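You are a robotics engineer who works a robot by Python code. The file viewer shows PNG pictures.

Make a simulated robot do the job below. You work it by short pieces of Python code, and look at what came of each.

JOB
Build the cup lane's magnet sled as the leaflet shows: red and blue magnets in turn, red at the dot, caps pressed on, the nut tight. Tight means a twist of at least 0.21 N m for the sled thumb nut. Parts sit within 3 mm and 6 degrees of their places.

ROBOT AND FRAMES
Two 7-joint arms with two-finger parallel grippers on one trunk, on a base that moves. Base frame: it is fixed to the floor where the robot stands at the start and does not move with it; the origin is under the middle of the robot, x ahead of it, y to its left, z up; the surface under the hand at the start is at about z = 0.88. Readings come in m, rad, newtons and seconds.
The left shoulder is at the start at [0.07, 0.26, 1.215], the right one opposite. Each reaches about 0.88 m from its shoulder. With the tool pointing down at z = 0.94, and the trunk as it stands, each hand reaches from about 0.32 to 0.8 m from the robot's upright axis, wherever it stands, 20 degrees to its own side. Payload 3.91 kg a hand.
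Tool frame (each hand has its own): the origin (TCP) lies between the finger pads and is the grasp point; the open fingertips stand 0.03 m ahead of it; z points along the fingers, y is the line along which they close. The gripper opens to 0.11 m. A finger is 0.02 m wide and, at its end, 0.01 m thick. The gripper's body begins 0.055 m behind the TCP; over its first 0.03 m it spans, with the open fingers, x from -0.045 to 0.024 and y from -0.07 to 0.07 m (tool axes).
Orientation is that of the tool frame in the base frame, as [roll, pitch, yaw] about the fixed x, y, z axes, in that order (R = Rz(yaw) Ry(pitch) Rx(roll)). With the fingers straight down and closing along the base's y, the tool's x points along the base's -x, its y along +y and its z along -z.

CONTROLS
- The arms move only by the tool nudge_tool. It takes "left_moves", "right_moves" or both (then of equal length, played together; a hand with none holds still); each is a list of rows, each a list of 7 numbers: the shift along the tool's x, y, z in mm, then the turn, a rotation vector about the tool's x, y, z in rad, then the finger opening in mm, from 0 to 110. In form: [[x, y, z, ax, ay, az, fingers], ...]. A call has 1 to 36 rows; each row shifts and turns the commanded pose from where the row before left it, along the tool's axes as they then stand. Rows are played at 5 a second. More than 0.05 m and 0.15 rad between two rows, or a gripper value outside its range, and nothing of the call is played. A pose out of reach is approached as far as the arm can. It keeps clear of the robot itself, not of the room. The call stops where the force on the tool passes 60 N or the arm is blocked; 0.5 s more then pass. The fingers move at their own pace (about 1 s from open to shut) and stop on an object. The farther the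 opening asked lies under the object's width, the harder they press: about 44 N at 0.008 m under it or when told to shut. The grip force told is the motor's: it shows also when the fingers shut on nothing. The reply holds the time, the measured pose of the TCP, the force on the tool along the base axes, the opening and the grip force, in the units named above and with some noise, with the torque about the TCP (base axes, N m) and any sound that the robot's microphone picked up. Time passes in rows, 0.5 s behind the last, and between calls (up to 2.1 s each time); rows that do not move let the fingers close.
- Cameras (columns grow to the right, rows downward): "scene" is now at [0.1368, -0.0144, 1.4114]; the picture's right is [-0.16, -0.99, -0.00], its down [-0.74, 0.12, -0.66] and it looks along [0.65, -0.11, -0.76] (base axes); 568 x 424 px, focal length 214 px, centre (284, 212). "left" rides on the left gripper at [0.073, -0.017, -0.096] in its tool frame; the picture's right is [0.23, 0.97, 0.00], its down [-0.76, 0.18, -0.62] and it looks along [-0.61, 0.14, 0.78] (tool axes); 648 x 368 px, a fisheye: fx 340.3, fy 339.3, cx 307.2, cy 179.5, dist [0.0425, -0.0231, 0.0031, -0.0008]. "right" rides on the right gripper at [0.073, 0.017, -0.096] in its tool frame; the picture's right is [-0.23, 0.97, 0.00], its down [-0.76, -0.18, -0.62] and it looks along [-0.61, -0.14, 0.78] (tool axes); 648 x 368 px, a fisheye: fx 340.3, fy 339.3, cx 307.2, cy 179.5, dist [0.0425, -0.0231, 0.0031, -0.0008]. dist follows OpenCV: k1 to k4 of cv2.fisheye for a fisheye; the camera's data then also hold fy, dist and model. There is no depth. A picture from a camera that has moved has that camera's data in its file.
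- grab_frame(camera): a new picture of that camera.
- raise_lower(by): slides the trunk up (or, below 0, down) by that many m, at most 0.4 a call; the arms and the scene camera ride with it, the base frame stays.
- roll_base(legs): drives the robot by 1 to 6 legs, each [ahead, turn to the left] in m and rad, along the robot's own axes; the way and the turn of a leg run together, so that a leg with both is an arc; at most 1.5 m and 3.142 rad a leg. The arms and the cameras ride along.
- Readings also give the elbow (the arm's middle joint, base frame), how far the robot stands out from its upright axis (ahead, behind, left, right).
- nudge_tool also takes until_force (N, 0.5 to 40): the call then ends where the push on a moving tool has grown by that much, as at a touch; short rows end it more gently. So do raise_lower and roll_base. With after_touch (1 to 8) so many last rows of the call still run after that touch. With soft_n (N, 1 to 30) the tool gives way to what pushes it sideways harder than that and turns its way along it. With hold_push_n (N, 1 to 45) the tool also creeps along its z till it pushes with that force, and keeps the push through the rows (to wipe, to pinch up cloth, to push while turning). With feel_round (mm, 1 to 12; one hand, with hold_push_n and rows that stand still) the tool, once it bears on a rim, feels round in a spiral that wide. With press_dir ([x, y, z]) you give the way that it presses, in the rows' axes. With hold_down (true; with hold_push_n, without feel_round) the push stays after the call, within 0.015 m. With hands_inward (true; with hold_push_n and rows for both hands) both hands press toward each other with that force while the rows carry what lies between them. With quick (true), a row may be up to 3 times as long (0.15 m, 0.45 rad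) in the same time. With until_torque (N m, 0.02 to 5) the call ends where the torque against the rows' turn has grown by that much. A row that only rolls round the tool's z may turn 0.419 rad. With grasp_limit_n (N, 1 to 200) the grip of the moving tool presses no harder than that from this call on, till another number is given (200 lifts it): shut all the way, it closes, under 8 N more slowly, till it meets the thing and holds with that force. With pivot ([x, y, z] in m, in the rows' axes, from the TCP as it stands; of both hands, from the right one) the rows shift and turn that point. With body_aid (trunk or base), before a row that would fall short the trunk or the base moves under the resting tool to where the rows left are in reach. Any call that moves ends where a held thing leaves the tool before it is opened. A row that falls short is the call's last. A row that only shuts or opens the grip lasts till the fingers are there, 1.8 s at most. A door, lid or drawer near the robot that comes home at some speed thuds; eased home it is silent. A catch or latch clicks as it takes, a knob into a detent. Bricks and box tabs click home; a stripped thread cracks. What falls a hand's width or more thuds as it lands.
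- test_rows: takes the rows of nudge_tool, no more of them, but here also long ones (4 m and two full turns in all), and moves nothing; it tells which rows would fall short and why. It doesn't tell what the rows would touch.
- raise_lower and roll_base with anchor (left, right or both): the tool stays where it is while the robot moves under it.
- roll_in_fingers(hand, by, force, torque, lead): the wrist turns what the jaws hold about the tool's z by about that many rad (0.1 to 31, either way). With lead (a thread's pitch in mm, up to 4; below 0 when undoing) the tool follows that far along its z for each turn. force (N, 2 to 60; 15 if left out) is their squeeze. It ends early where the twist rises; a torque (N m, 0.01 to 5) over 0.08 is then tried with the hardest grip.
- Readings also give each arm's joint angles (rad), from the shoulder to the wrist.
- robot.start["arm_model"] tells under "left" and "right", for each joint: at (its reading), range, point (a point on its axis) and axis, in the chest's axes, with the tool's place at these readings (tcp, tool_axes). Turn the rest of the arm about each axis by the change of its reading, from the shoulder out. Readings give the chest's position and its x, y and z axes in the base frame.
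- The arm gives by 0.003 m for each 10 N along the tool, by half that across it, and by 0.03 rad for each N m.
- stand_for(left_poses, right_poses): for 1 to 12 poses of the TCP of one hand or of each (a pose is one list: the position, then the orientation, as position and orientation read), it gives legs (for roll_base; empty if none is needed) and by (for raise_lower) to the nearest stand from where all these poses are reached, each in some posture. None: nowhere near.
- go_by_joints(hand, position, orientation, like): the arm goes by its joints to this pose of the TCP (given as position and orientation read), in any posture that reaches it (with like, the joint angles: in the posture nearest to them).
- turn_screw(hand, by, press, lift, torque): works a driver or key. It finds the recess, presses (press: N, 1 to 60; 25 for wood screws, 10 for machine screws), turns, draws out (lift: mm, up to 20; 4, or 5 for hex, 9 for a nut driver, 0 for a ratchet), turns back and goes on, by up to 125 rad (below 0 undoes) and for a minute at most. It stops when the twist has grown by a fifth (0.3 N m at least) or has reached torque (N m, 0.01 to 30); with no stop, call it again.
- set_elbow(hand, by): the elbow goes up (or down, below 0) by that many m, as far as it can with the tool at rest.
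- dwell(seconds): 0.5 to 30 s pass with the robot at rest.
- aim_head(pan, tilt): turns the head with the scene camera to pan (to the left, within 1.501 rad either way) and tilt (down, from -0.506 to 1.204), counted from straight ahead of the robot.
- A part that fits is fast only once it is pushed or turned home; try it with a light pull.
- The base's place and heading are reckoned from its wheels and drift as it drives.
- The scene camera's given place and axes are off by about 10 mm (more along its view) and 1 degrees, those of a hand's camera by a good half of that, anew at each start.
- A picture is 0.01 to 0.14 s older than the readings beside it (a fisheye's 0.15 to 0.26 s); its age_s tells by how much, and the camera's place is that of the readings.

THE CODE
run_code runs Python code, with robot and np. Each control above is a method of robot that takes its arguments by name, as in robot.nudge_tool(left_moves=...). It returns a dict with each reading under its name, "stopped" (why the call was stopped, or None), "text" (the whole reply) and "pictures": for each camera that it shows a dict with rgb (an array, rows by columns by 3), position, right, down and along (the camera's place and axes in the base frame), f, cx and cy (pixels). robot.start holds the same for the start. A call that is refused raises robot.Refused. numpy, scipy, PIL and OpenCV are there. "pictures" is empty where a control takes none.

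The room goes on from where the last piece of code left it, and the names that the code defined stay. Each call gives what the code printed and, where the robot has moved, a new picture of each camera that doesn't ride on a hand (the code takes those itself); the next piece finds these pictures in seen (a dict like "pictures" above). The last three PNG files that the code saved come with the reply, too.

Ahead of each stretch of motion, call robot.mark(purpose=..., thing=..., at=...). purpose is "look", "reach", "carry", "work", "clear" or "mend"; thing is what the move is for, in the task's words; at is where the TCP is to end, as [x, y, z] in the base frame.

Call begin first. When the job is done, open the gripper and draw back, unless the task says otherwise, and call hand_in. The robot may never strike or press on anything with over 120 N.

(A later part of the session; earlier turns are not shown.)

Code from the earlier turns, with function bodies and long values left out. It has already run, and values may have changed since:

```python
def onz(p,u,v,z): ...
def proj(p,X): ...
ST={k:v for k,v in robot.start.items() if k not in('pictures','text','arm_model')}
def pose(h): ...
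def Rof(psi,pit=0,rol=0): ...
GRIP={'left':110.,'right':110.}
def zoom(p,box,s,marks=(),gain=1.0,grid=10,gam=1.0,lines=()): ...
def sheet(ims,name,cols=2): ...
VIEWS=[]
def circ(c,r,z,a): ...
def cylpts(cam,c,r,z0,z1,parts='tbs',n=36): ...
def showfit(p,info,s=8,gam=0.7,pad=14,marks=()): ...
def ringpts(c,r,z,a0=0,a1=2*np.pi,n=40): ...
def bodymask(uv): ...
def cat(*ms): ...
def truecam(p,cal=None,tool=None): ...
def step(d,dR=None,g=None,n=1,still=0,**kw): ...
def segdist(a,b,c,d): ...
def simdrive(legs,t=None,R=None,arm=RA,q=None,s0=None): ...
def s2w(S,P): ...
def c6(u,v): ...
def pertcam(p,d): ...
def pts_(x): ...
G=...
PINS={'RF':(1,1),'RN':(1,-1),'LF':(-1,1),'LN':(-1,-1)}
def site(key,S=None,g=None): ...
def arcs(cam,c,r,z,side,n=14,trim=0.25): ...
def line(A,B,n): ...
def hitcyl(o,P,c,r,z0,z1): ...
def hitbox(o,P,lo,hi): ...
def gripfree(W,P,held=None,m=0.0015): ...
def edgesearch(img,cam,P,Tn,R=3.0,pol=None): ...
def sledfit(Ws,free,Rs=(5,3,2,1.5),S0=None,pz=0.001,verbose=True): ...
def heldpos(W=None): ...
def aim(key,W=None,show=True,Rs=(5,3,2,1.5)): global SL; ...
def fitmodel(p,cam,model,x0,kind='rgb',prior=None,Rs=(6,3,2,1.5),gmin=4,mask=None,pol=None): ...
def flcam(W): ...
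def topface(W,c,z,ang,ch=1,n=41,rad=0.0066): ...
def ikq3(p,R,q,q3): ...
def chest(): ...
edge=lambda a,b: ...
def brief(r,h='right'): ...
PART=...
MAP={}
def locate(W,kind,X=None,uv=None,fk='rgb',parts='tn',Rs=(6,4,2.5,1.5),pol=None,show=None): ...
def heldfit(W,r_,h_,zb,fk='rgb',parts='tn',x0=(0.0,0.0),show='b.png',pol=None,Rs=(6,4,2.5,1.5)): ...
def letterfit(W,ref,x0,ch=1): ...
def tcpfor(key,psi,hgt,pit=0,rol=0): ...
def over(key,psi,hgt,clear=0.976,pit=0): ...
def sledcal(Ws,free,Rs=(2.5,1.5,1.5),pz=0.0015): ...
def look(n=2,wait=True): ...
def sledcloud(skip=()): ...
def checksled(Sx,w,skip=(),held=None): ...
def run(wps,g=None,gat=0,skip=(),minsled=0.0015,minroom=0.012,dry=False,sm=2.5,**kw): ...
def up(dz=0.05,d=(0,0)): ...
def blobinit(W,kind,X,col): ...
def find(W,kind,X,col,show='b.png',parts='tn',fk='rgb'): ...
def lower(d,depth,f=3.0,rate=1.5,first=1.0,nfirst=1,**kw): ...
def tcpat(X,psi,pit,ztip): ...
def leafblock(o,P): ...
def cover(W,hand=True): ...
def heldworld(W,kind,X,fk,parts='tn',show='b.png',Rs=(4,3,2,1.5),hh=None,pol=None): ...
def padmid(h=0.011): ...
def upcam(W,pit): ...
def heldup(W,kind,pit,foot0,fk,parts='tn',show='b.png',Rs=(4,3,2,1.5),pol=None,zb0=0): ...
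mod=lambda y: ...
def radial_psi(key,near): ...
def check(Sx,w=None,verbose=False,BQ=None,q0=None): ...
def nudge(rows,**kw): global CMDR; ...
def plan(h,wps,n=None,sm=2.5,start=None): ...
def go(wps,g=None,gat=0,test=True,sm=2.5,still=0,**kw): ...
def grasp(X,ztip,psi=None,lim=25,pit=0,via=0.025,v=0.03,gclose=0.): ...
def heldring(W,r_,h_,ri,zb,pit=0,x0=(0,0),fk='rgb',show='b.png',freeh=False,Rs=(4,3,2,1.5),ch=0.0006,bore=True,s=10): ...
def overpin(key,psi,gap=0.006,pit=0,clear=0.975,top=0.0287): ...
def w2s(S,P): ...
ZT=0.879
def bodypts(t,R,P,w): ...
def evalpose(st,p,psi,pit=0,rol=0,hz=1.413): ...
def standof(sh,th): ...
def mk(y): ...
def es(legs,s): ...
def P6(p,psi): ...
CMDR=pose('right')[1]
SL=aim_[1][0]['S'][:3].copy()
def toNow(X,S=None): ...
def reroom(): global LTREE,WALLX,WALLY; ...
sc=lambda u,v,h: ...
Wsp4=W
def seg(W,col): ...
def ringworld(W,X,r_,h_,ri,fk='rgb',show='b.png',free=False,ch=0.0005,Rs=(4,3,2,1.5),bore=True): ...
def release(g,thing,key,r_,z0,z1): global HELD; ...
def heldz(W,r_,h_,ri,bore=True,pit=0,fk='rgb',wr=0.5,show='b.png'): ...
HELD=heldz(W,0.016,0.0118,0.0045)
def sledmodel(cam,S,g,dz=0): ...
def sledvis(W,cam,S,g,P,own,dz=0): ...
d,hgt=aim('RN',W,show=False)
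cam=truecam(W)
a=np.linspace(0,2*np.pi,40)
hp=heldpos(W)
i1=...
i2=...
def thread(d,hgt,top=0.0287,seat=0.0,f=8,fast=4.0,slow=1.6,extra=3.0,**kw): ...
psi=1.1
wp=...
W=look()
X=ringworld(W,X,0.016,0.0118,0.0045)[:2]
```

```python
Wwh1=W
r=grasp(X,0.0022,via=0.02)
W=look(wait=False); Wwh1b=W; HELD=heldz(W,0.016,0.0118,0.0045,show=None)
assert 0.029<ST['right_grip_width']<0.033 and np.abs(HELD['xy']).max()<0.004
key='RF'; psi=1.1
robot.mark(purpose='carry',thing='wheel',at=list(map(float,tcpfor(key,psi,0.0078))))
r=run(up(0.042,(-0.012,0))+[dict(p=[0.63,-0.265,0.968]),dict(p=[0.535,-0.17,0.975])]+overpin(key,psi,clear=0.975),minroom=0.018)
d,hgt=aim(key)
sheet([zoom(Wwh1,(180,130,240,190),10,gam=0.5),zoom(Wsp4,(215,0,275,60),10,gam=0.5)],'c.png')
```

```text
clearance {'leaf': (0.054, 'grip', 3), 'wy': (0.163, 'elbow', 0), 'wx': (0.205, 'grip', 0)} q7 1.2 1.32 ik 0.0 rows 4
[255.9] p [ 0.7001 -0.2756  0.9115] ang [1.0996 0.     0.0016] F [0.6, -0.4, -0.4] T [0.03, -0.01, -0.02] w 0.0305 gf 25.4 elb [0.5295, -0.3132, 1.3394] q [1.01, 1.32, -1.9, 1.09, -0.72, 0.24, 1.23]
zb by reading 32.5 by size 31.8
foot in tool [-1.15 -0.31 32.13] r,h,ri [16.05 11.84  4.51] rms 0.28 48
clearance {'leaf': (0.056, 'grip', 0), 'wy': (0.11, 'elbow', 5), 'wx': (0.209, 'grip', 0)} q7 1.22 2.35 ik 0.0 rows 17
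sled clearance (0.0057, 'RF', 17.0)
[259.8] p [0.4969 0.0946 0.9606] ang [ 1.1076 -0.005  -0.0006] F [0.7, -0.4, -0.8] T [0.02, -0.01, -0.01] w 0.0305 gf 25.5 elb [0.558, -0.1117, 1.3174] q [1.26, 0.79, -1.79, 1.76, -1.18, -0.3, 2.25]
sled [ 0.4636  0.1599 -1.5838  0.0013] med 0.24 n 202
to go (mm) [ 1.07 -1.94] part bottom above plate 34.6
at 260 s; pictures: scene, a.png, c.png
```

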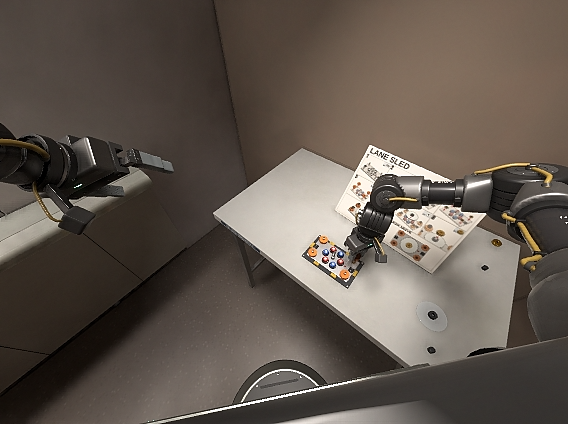

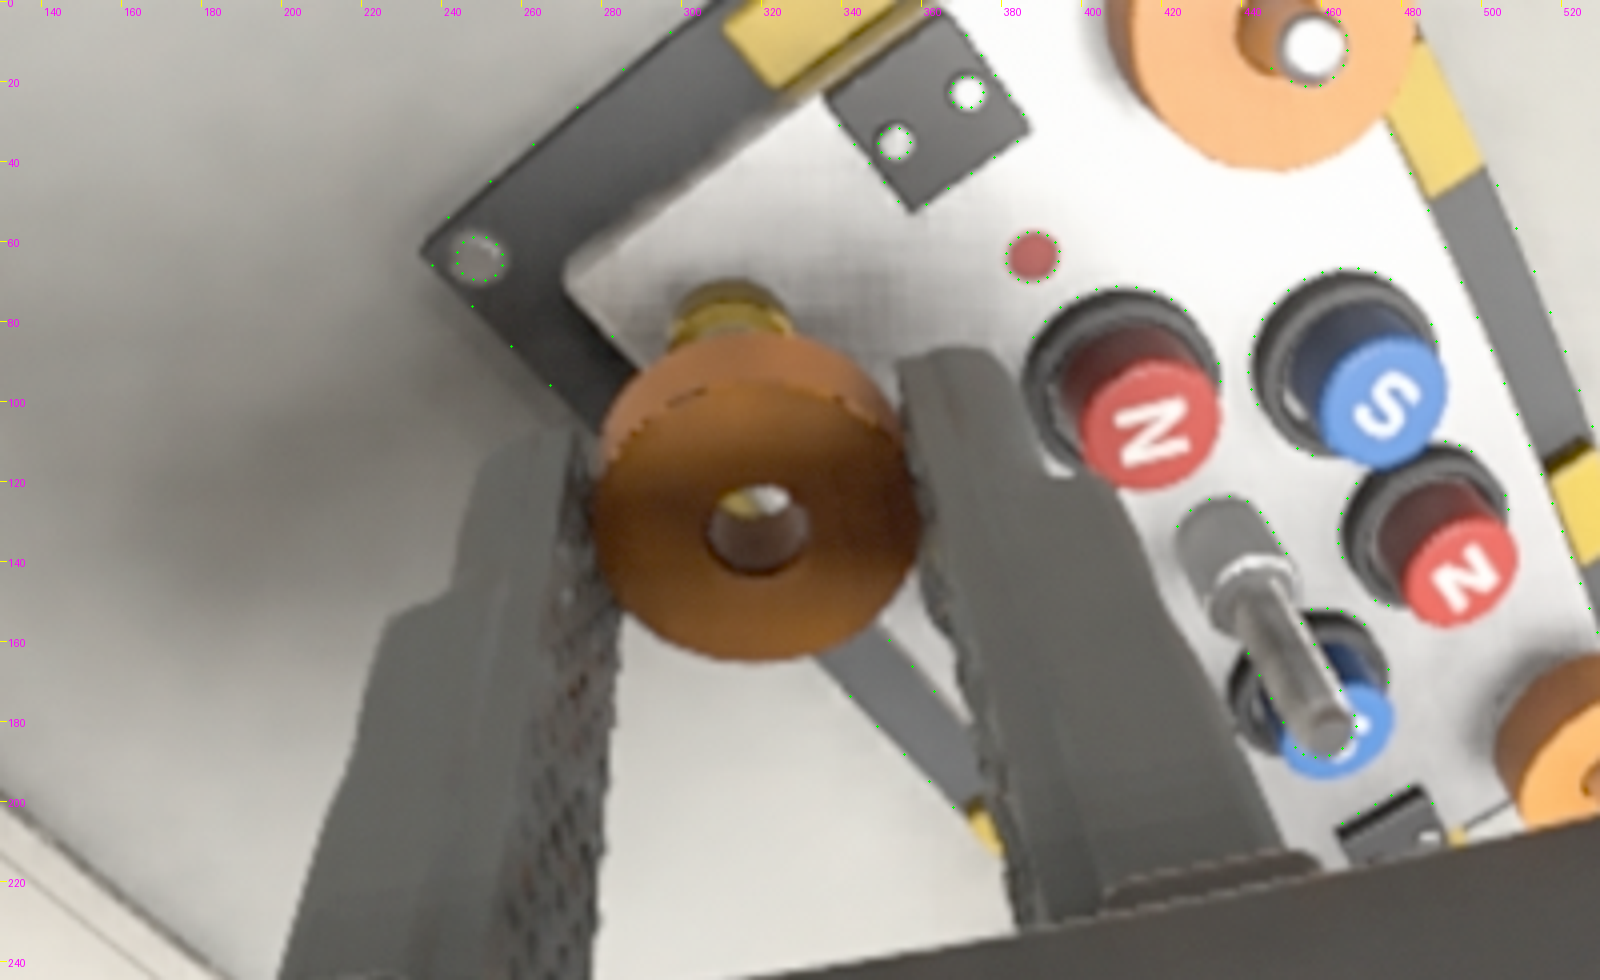

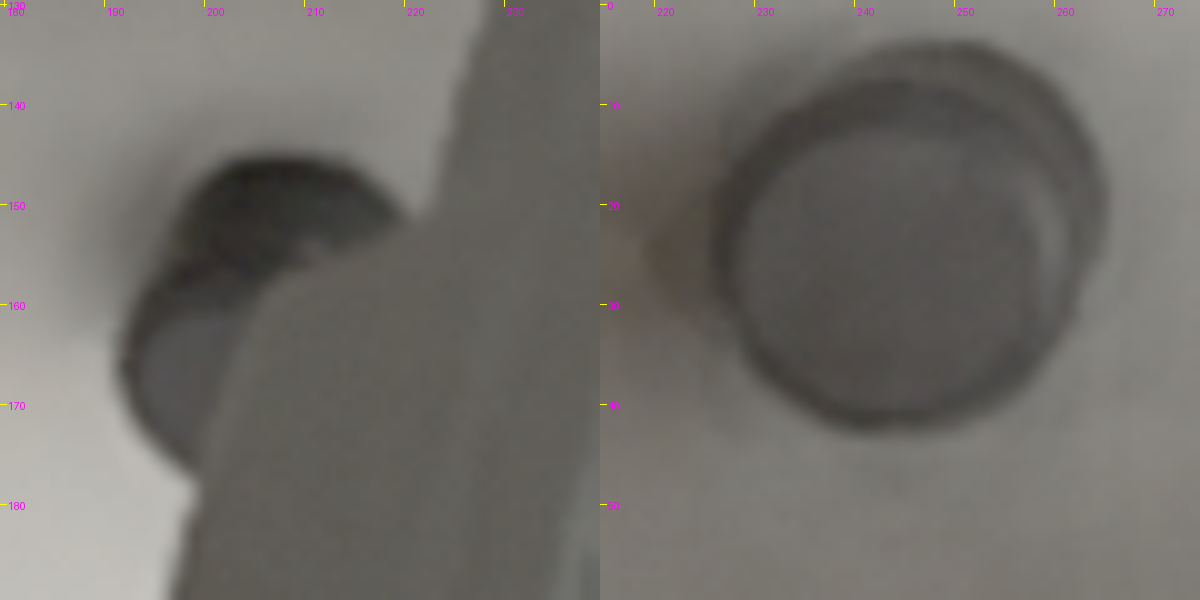

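```python
r=thread(d,hgt,seat=0.0078,f=8); print('bottom above plate',(heldpos()[2]-G['zp'])*1000)
W=look(wait=False); zoom(W,(200,20,440,200),5,gam=0.6,grid=20).save('a.png')
if heldpos()[2]-G['zp']>0.012: d,hgt=aim('RF',W,show=False)
```

```text
[263.8] p [0.4968 0.0923 0.9326] ang [ 1.1076 -0.003  -0.0006] F [0.5, -0.3, 0.2] T [0.01, 0.0, 0.01] w 0.0305 gf 26.1 elb [0.5572, -0.1116, 1.3028] q [1.21, 0.78, -1.79, 1.7, -1.12, -0.31, 2.19]
   >> stopped in row 14 (right hand): the force on the tool changed by as much as was asked; the commanded pose now lies on the row's line, as far along as the tool got
14 rows
bottom above plate 7.97814383102502
at 264 s; pictures: scene, a.png
```

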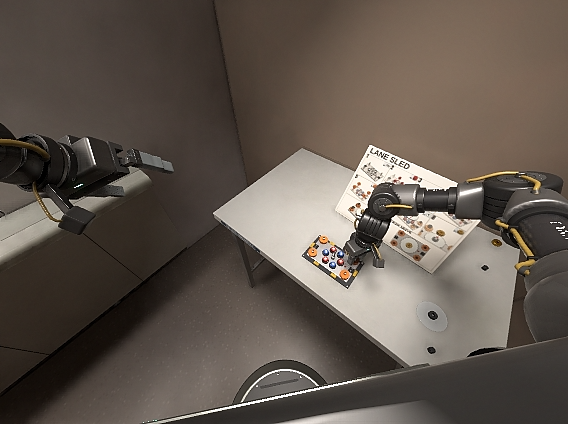

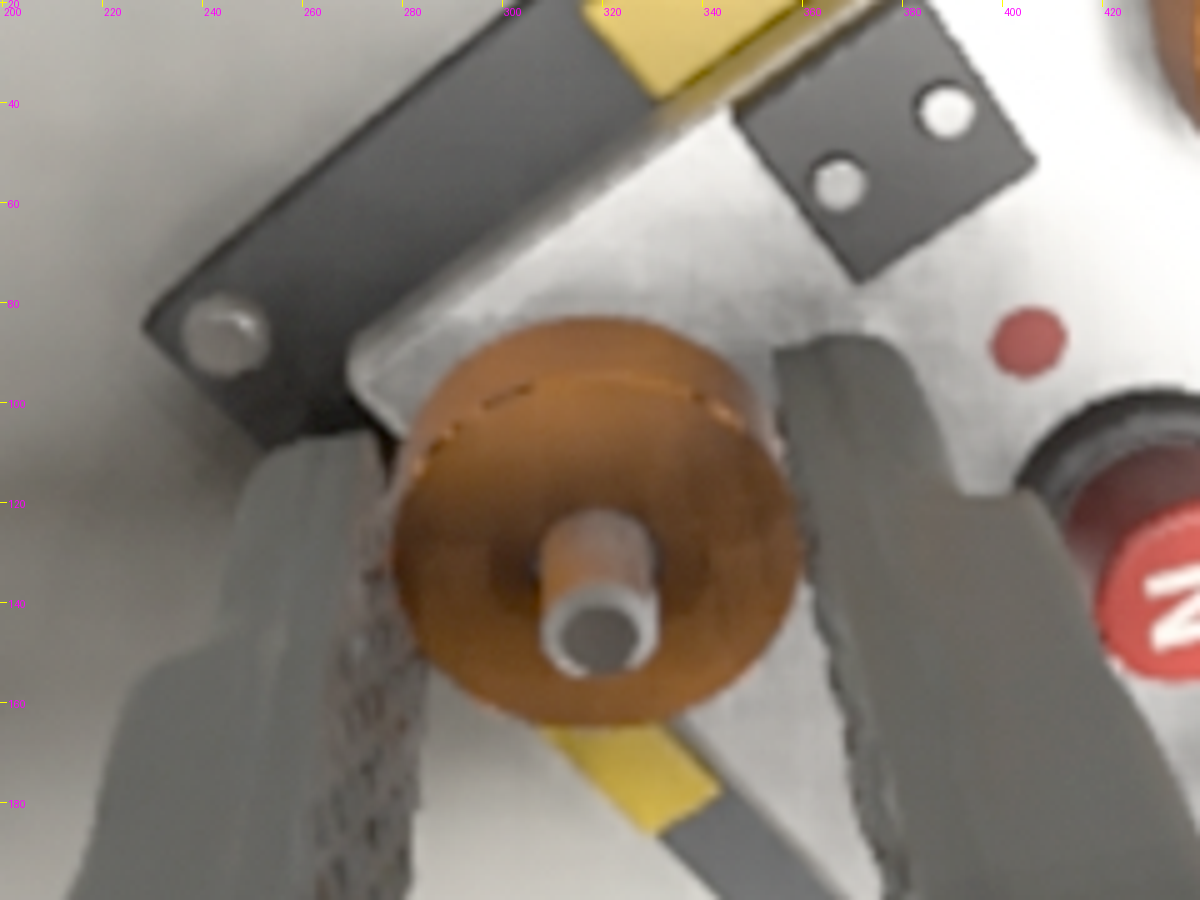

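```python
X=onz(truecam(Wsp4),244.2,25.5,ZT+0.013)[:2]; print(X); MAP['cap2']=X; psi=1.1
release(46,'wheel','RF',0.016,0.0078,0.0197)
robot.mark(purpose='reach',thing='cap',at=list(map(float,tcpat(X,psi,0,0.002))))
r=run(up(0.045)+[dict(p=[X[0]+0.015,X[1]+0.045,0.968],psi=psi),dict(p=tcpat(X,psi,0,0.036),psi=psi,v=0.025)],skip=('RF',),g=30,gat=5)
W=look(4); Wc2=W; zoom(W,(280,45,355,120),12,gam=0.5).save('a.png')
```

```text
[ 0.3932 -0.2035]
[264.7] p [0.4963 0.0919 0.9323] ang [ 1.1076 -0.003  -0.0006] F [-0.1, -1.0, 0.2] T [0.0, -0.02, 0.0] w 0.0457 gf 0.0 elb [0.5525, -0.1102, 1.3018] q [1.21, 0.78, -1.79, 1.7, -1.12, -0.32, 2.19]
clearance {'leaf': (0.129, 'finger', 0), 'wy': (0.116, 'elbow', 13), 'wx': (0.339, 'elbow', 4)} q7 1.78 2.37 ik 0.0 rows 14
sled clearance (0.0059, 'r0', 1.0)
[267.9] p [ 0.3932 -0.2055  0.9454] ang [ 1.0986 -0.003  -0.0016] F [0.0, 0.9, -0.7] T [0.02, 0.01, -0.01] w 0.0292 gf 0.0 elb [0.494, -0.3727, 1.3615] q [0.83, 1.49, -1.93, 2.3, -0.61, -0.69, 1.77]
at 268 s; pictures: scene, a.png
```

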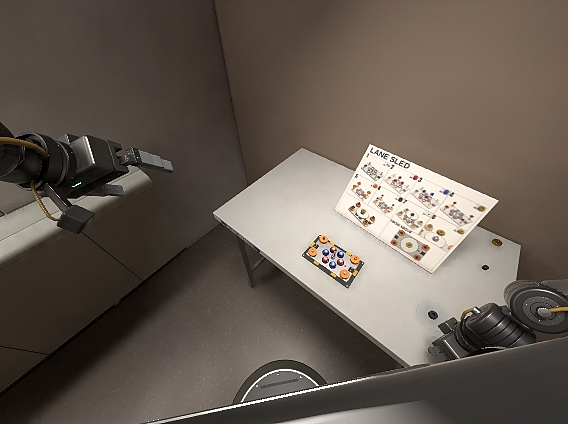

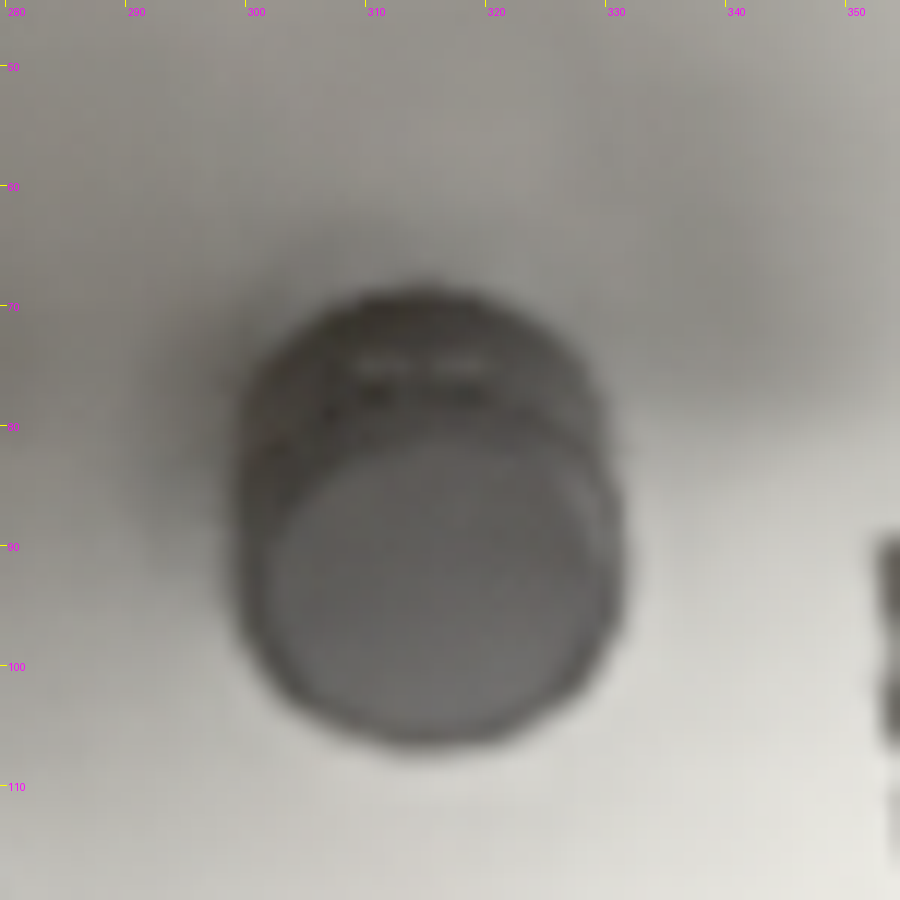

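```python
def capworld(W,X,r_=0.0075,h_=0.012,free=False,show='b.png',Rs=(4,3,2,1.5)):
    cam=truecam(W)
    def mod(y): return cat(arcs(cam,y[:2],y[2],ZT+0.0004,'near',n=18,trim=0.2),arcs(cam,y[:2],y[2],ZT+y[3]-0.001,'far',n=18,trim=0.1))
    x,inf=fitmodel(W,cam,mod,[X[0],X[1],r_,h_],'rgb',Rs=Rs,prior=[1,1,0.002 if free else 0.0003,0.005 if free else 0.0003],gmin=2,mask=lambda P:gripfree(W,P),pol=1)
    print('at',x[:2].round(4),'r,h',(x[2:]*1000).round(2),'rms',round(inf['rms'],2),inf['n'])
    if show: showfit(W,inf,10,gam=0.5,pad=12).save(show)
    return x
x=capworld(W,X,free=True); x2=capworld(Wsp4,X,free=True,show='c.png')
```

```text
at [ 0.3935 -0.2059] r,h [ 7.83 12.87] rms 0.13 36
at [ 0.3938 -0.2035] r,h [ 7.88 12.86] rms 0.28 36
at 268 s; pictures: b.png, c.png
```

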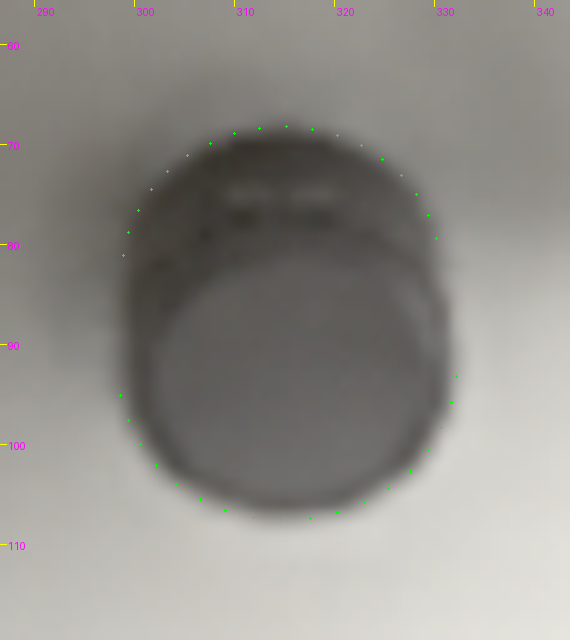

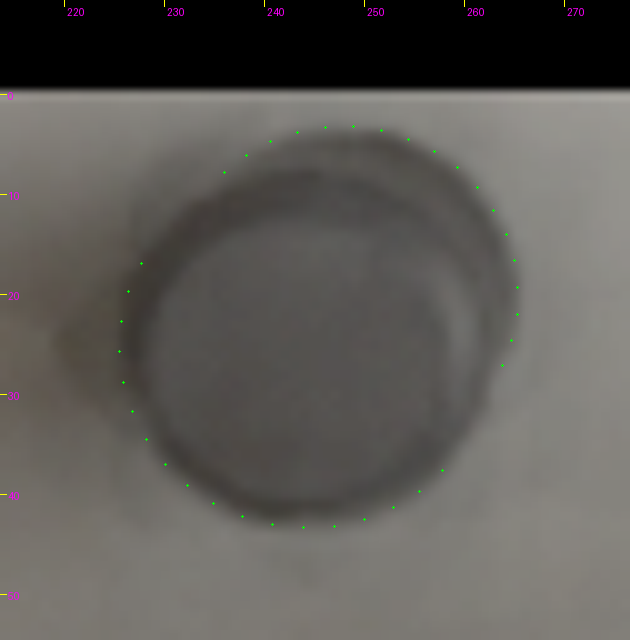

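```python
PART['cap']=(0.00785,0.0129); X=x[:2]
r=grasp(X,0.0035,via=0.02,lim=45)
W=look(4,wait=False); Wc2b=W
def heldcap(W,zb=None,pit=0,show='b.png',x0=(0,0)):
    r_,h_=PART['cap']; t,R=W['rp']; z0=(t[2]-ZT)/np.cos(pit) if zb is None else zb; cam=upcam(W,pit); Rr=Rof(0,pit); f=Rr@np.r_[x0,z0]
    def mod(y): return cat(arcs(cam,y[:2],y[2],f[2]+0.0004,'near',n=18,trim=0.45),arcs(cam,y[:2],y[2],f[2]+y[3]-0.001,'far',n=18,trim=0.6))
    x,inf=fitmodel(W,cam,mod,[f[0],f[1],r_,h_],'log',Rs=(4,3,2,1.5),prior=[1,0.001,0.0002,0.0002],gmin=2,pol=1)
    g=Rr.T@np.r_[x[:2],f[2]]; print('foot in tool',(g*1000).round(2),'r,h',(x[2:]*1000).round(2),'rms',round(inf['rms'],2),inf['n'])
    if show: showfit(W,inf,10,gam=0.5,pad=12).save(show)
    return dict(xy=g[:2],zb=g[2],r=0.008,h=0.013)
for zb in (0.0325,0.0335,0.0345): heldcap(W,zb,show=None)
HELD=heldcap(W)
```

```text
clearance {'leaf': (0.185, 'grip', 3), 'wy': (0.116, 'elbow', 0), 'wx': (0.399, 'elbow', 3)} q7 1.71 1.76 ik 0.0 rows 4
[270.5] p [ 0.3932 -0.2041  0.9111] ang [ 1.0986 -0.003  -0.0016] F [0.7, 0.6, 1.5] T [0.0, 0.02, 0.04] w 0.0144 gf 44.0 elb [0.5036, -0.3606, 1.3397] q [0.76, 1.42, -1.96, 2.2, -0.49, -0.69, 1.71]
foot in tool [ 1.52  0.05 32.5 ] r,h [ 7.62 12.9 ] rms 0.6 36
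foot in tool [ 0.98 -0.04 33.5 ] r,h [ 7.71 12.91] rms 0.62 36
foot in tool [ 0.44 -0.13 34.5 ] r,h [ 7.79 12.92] rms 0.62 36
foot in tool [ 1.73  0.08 32.1 ] r,h [ 7.59 12.89] rms 0.6 36
at 271 s; pictures: scene, b.png
```

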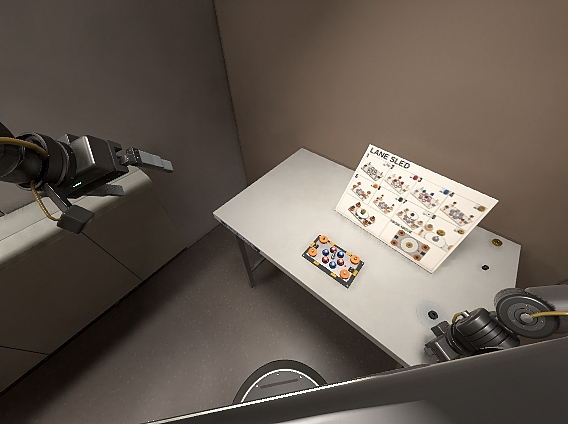

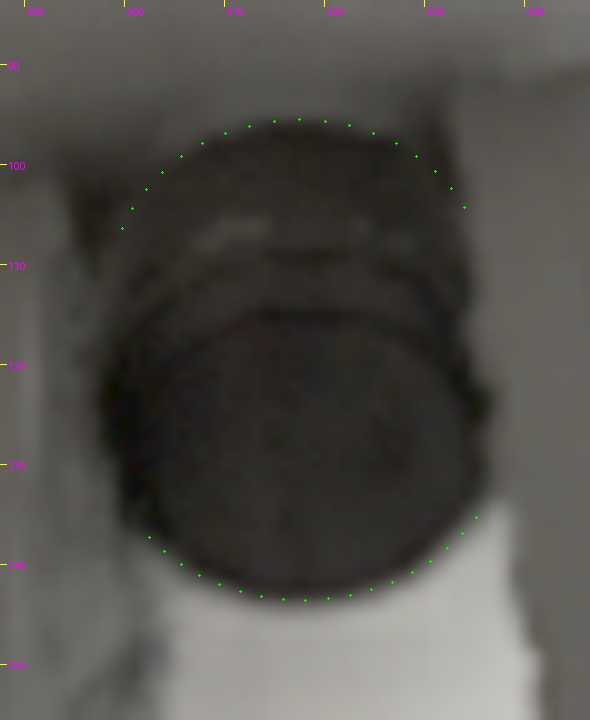

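```python
def heldcap(W,zb=None,pit=0,show='b.png',x0=(0,0),fk='rgb'):
    r_,h_=PART['cap']; t,R=W['rp']; z0=(t[2]-ZT)/np.cos(pit) if zb is None else zb; cam=upcam(W,pit); Rr=Rof(0,pit); f=Rr@np.r_[x0,z0]
    def mod(y): return cat(arcs(cam,y[:2],y[2],f[2]+0.0004,'near',n=18,trim=0.5),arcs(cam,y[:2],y[2],f[2]+y[3]-0.001,'far',n=18,trim=0.65))
    x,inf=fitmodel(W,cam,mod,[f[0],f[1],r_,h_],fk,Rs=(4,3,2,1.5),prior=[1,0.001,0.0003,0.0001],gmin=2,pol=1)
    g=Rr.T@np.r_[x[:2],f[2]]; print('foot in tool',(g*1000).round(2),'r,h',(x[2:]*1000).round(2),'rms',round(inf['rms'],2),inf['n'])
    if show: showfit(W,inf,10,gam=0.5,pad=12).save(show)
    return dict(xy=g[:2],zb=g[2],r=0.008,h=0.013)
for zb in (0.032,0.034): heldcap(W,zb,show=None)
HELD=heldcap(W,0.033,show=None)
key='RN'; psi=1.1
robot.mark(purpose='carry',thing='cap',at=list(map(float,tcpfor(key,psi,0.0197))))
r=run(up(0.05,(0.002,0.008))+overpin(key,psi,clear=0.976,gap=0.005))
d,hgt=aim(key); H2=heldcap(VIEWS[-1],0.033)
```

```text
foot in tool [ 1.67  0.1  32.  ] r,h [ 7.82 12.89] rms 0.48 32
foot in tool [ 0.58 -0.08 34.  ] r,h [ 8.  12.9] rms 0.47 32
foot in tool [ 1.12  0.01 33.  ] r,h [ 7.91 12.9 ] rms 0.48 32
clearance {'leaf': (0.186, 'grip', 0), 'wy': (0.122, 'elbow', 1), 'wx': (0.341, 'elbow', 7)} q7 1.72 2.59 ik 0.0 rows 13
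sled clearance (0.0047, 'RN', 13.0)
[273.5] p [0.4285 0.0973 0.96  ] ang [ 1.0986 -0.002  -0.0016] F [0.4, 1.0, 0.1] T [-0.03, 0.02, 0.0] w 0.0144 gf 44.2 elb [0.5522, -0.0853, 1.3068] q [1.25, 0.72, -1.81, 1.94, -1.22, -0.39, 2.5]
sled [ 0.4632  0.1599 -1.5818 -0.    ] med 0.37 n 121
to go (mm) [-1.72 -1.85] part bottom above plate 34.5
foot in tool [ 1.   -0.08 33.  ] r,h [ 7.76 12.9 ] rms 0.77 34
at 274 s; pictures: scene, a.png, b.png
```

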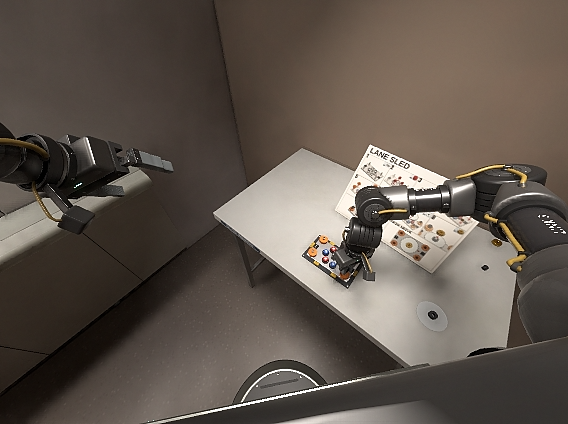

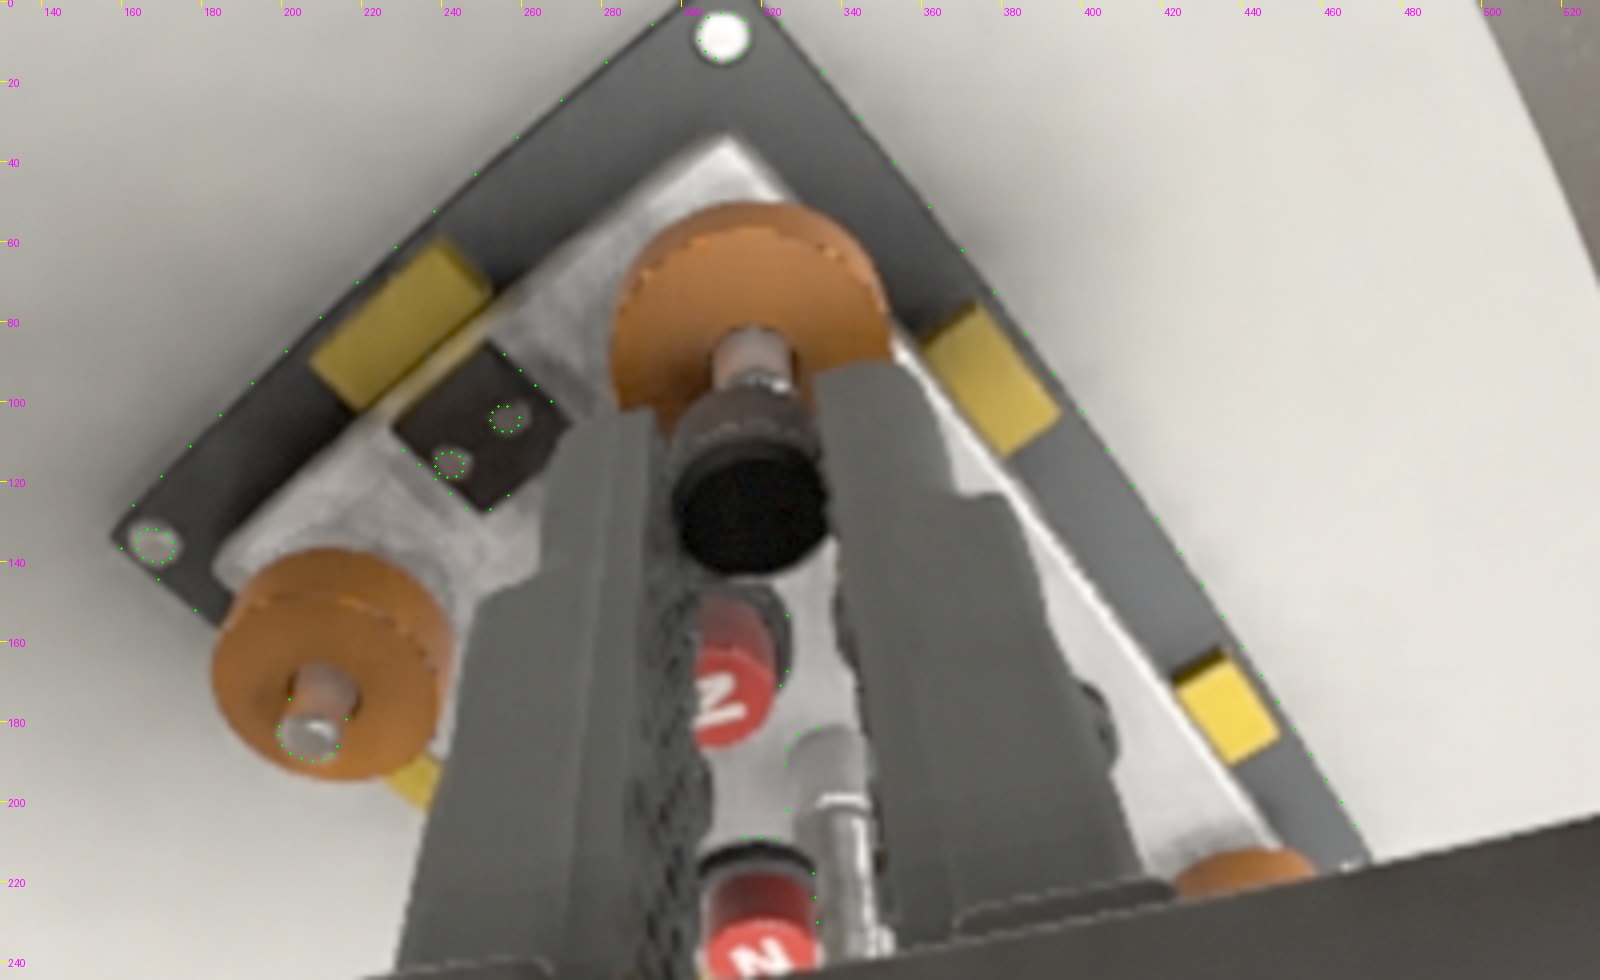

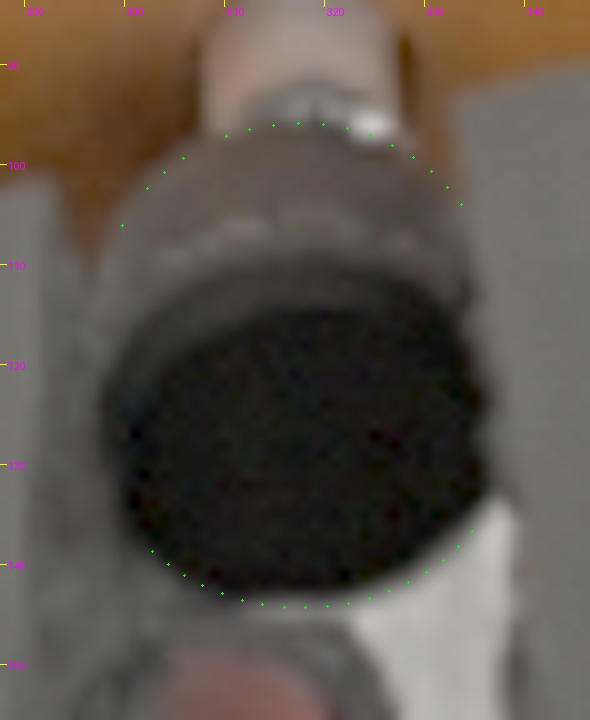

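```python
sledmodel2=sledmodel
def sledmodel(cam,S,g,dz=0):
    P,Tn,own=sledmodel2(cam,S,g,dz); ms=[(P,Tn)]; own=list(own); zp=g['zp']+dz
    for k in PINS:
        m=cylpts(cam,site(k,S,g),g['rp'],zp+0.0205,zp+0.029,'s'); ms.append(m); own.extend([k]*len(m[0]))
    P,Tn=cat(*ms); return P,Tn,np.array(own)
def aim(key,W=None,show=True,Rs=(5,3,2,1.5),free=('ju0','jv0','jg')):
    global SL
    W=W or look(); _,o=sledfit([W],[],Rs=Rs[:2],pz=0.002,verbose=False); g,o=sledfit([W],list(free),Rs=Rs[2:],S0=[o[0]['S']],pz=0.002); S=o[0]['S']; SL=S[:3].copy(); W['S']=S
    hp=heldpos(W); d=site(key)-hp[:2]; print('jig',[round(g[k]*1000,2) for k in free],'to go (mm)',(d*1000).round(2),'part bottom above plate',round((hp[2]-G['zp']-S[3])*1000,1))
    if show:
        cam=truecam(W); a=np.linspace(0,2*np.pi,40); zp=G['zp']+S[3]
        zoom(W,(130,0,530,245),4,gam=0.6,grid=20,lines=[o[0]['uv']]).save('a.png')
        zoom(W,(285,65,355,150),11,gam=0.6,lines=[proj(cam,circ(site(key),0.004,zp+0.0279,a)),proj(cam,circ(site(key),0.004,zp+0.0197,a))]).save('b.png')
    return d,hp[2]-G['zp']-S[3]
W=VIEWS[-1]; d,hgt=aim('RN',W)
```

```text
sled [ 0.4631  0.16   -1.5876  0.0004] med 0.21 n 129
jig [0.47, 0.34, 8.26] to go (mm) [-2.21 -1.58] part bottom above plate 34.1
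at 274 s; pictures: a.png, b.png
```

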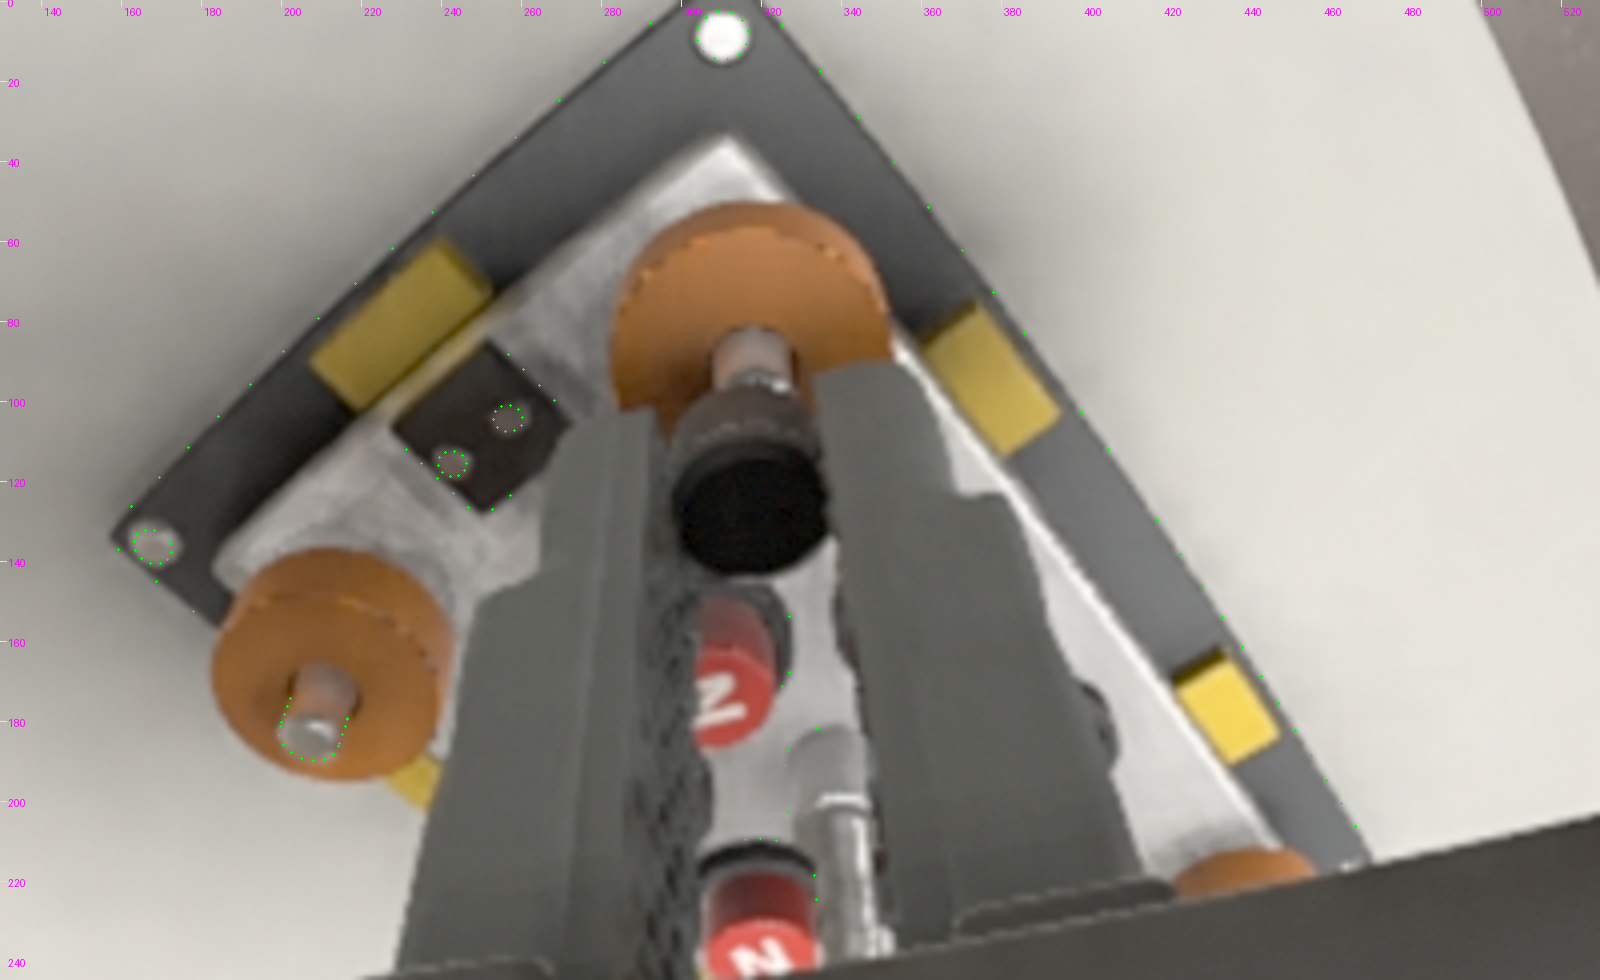

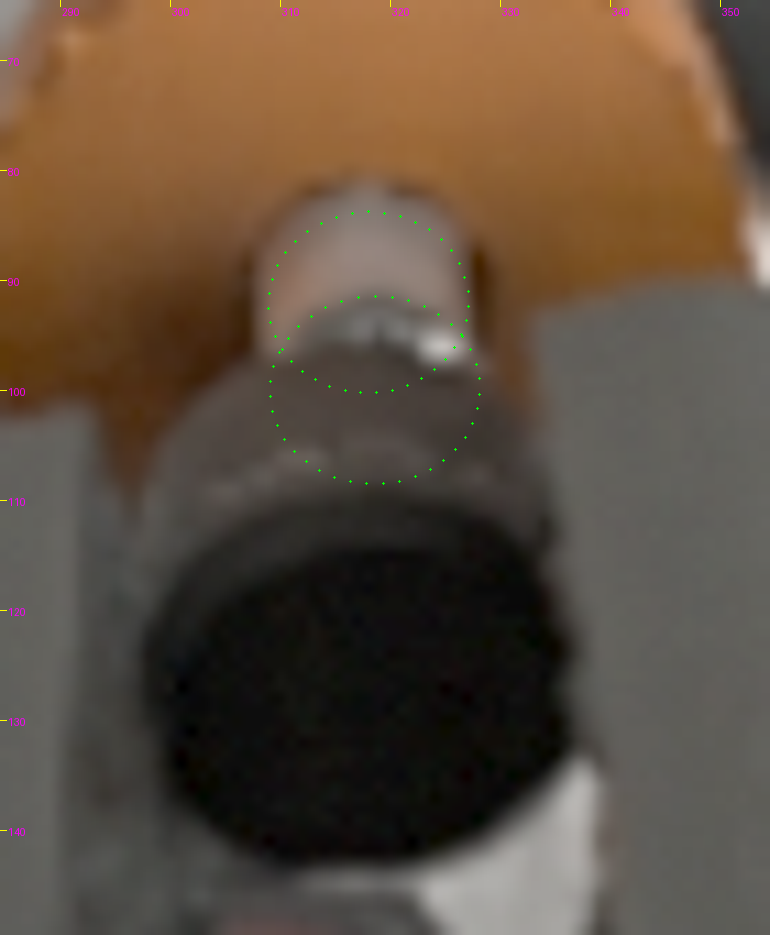

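```python
r=thread(np.array([-0.00205,-0.00167]),0.0343,seat=0.0197,f=10,fast=1.6); print(r['text'][-400:]); print('bottom above plate',(heldpos()[2]-G['zp'])*1000)
W=look(wait=False); d,hgt=aim('RN',W); H2=heldcap(W,0.033,show=None,x0=HELD['xy'])
```

```text
[277.1] p [0.4271 0.0955 0.946 ] ang [ 1.0996 -0.002  -0.0026] F [0.6, 0.2, 0.6] T [-0.01, 0.01, -0.02] w 0.0144 gf 43.9 elb [0.5486, -0.0862, 1.3003] q [1.22, 0.71, -1.82, 1.91, -1.2, -0.41, 2.48]
   >> heard: snap
   >> stopped in row 11 (right hand): the force on the tool changed by as much as was asked; the commanded pose now lies on the row's line, as far along as the tool got
11 rows
.0497, -0.0364, 0.848]
stands out: [0.501, 0.284, 0.586, 0.557]
chest position: [-0.049, -0.0321, 1.4101]
chest axes: [[0.6608, 0.7506, 0.0], [-0.7506, 0.6608, -0.0001], [-0.0001, 0.0001, 1.0]]
head pan, tilt: [-0.164, 0.855]
heard: snap
stopped in row 11 (right hand): the force on the tool changed by as much as was asked; the commanded pose now lies on the row's line, as far along as the tool got
bottom above plate 20.497906938918288
sled [ 0.4639  0.16   -1.5842  0.0002] med 0.17 n 131
jig [0.33, 0.58, 4.23] to go (mm) [0.32 0.04] part bottom above plate 20.3
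foot in tool [ 1.25 -0.12 33.  ] r,h [ 7.76 12.91] rms 0.64 34
at 277 s; pictures: scene, a.png, b.png
```

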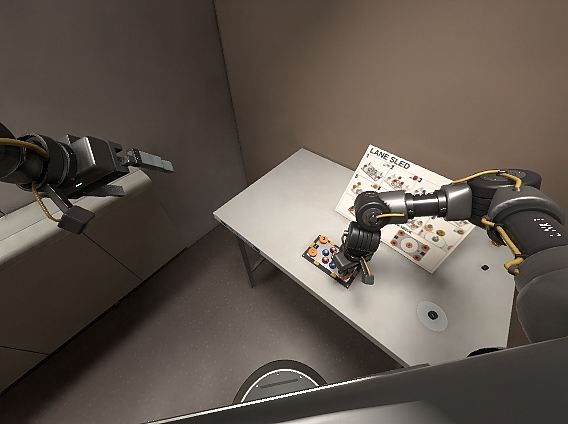

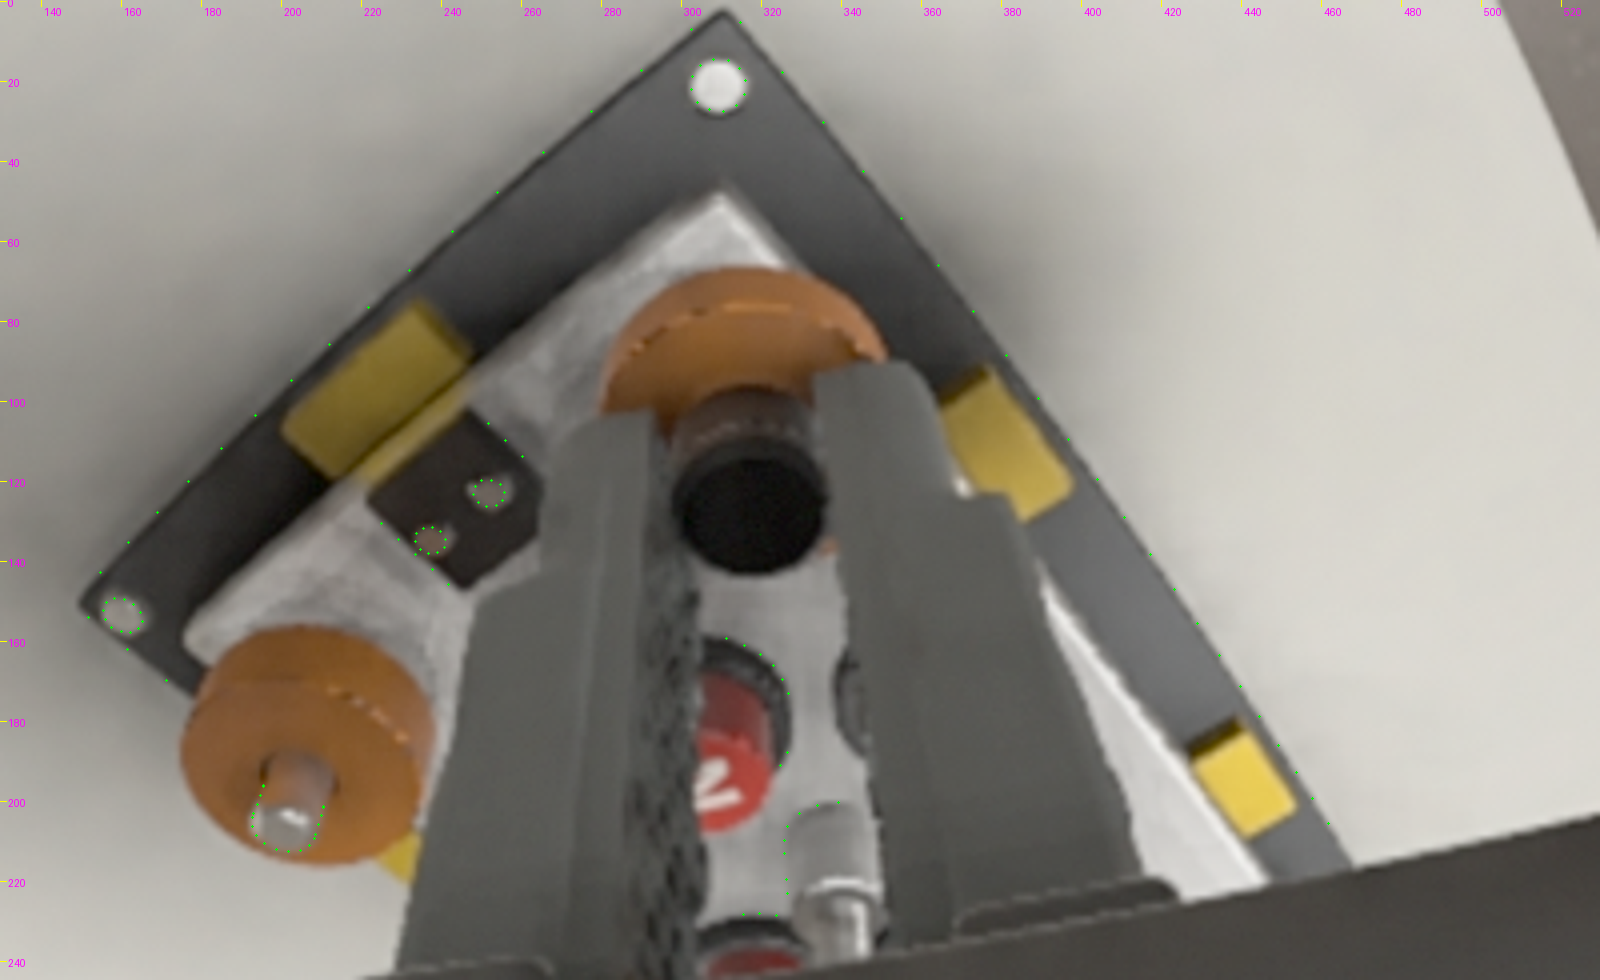

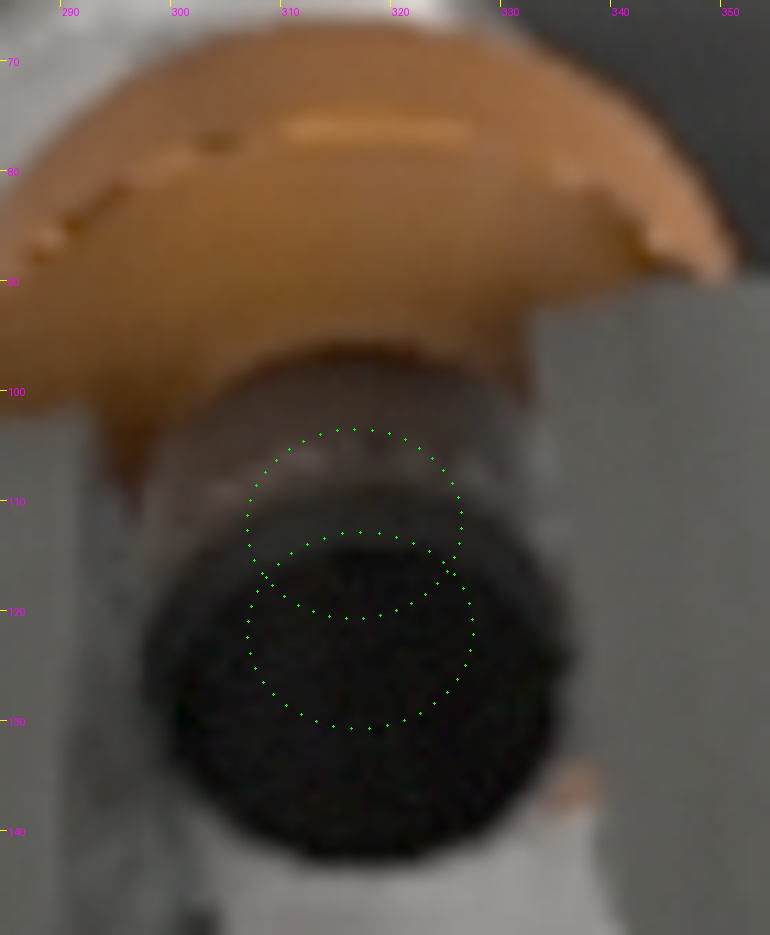

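```python
def zrows(dzs,g=None):
    g=float(GRIP['right'] if g is None else g); return [[*map(float,CMDR.T@np.array([0,0,z])),0,0,0,g] for z in dzs]
robot.mark(purpose='work',thing='cap',at=list(map(float,ST['right_position'])))
r=nudge(zrows([-2.5,-2.5,0,0])); brief(r); print({k:v for k,v in r.items() if 'mean' in k}); Wp=look(wait=False)
r=nudge(zrows([3.3,3.0,0,0,0])); brief(r); print({k:v for k,v in r.items() if 'mean' in k}); Wq=look(wait=False)
sheet([zoom(V,(270,55,365,155),6,gam=0.6) for V in (W,Wp,Wq)],'c.png',cols=3)
```

```text
[278.0] p [0.4271 0.0955 0.946 ] ang [ 1.0996 -0.002   0.0006] F [1.9, 0.7, 13.6] T [0.01, -0.02, 0.01] w 0.0144 gf 43.8 elb [0.549, -0.0902, 1.2951] q [1.22, 0.71, -1.81, 1.91, -1.2, -0.41, 2.47]
{'left_mean force': [0.21, 0.11, 0.16], 'right_mean force': [0.97, 0.73, 13.46]}
[279.1] p [0.4272 0.0955 0.946 ] ang [ 1.1006  0.001  -0.0016] F [-1.0, 0.1, -2.0] T [0.05, -0.03, -0.03] w 0.0144 gf 44.1 elb [0.549, -0.0902, 1.2951] q [1.22, 0.71, -1.81, 1.91, -1.2, -0.41, 2.48]
{'left_mean force': [0.21, 0.12, 0.06], 'right_mean force': [0.06, 0.49, -1.91]}
at 279 s; pictures: scene, c.png
```

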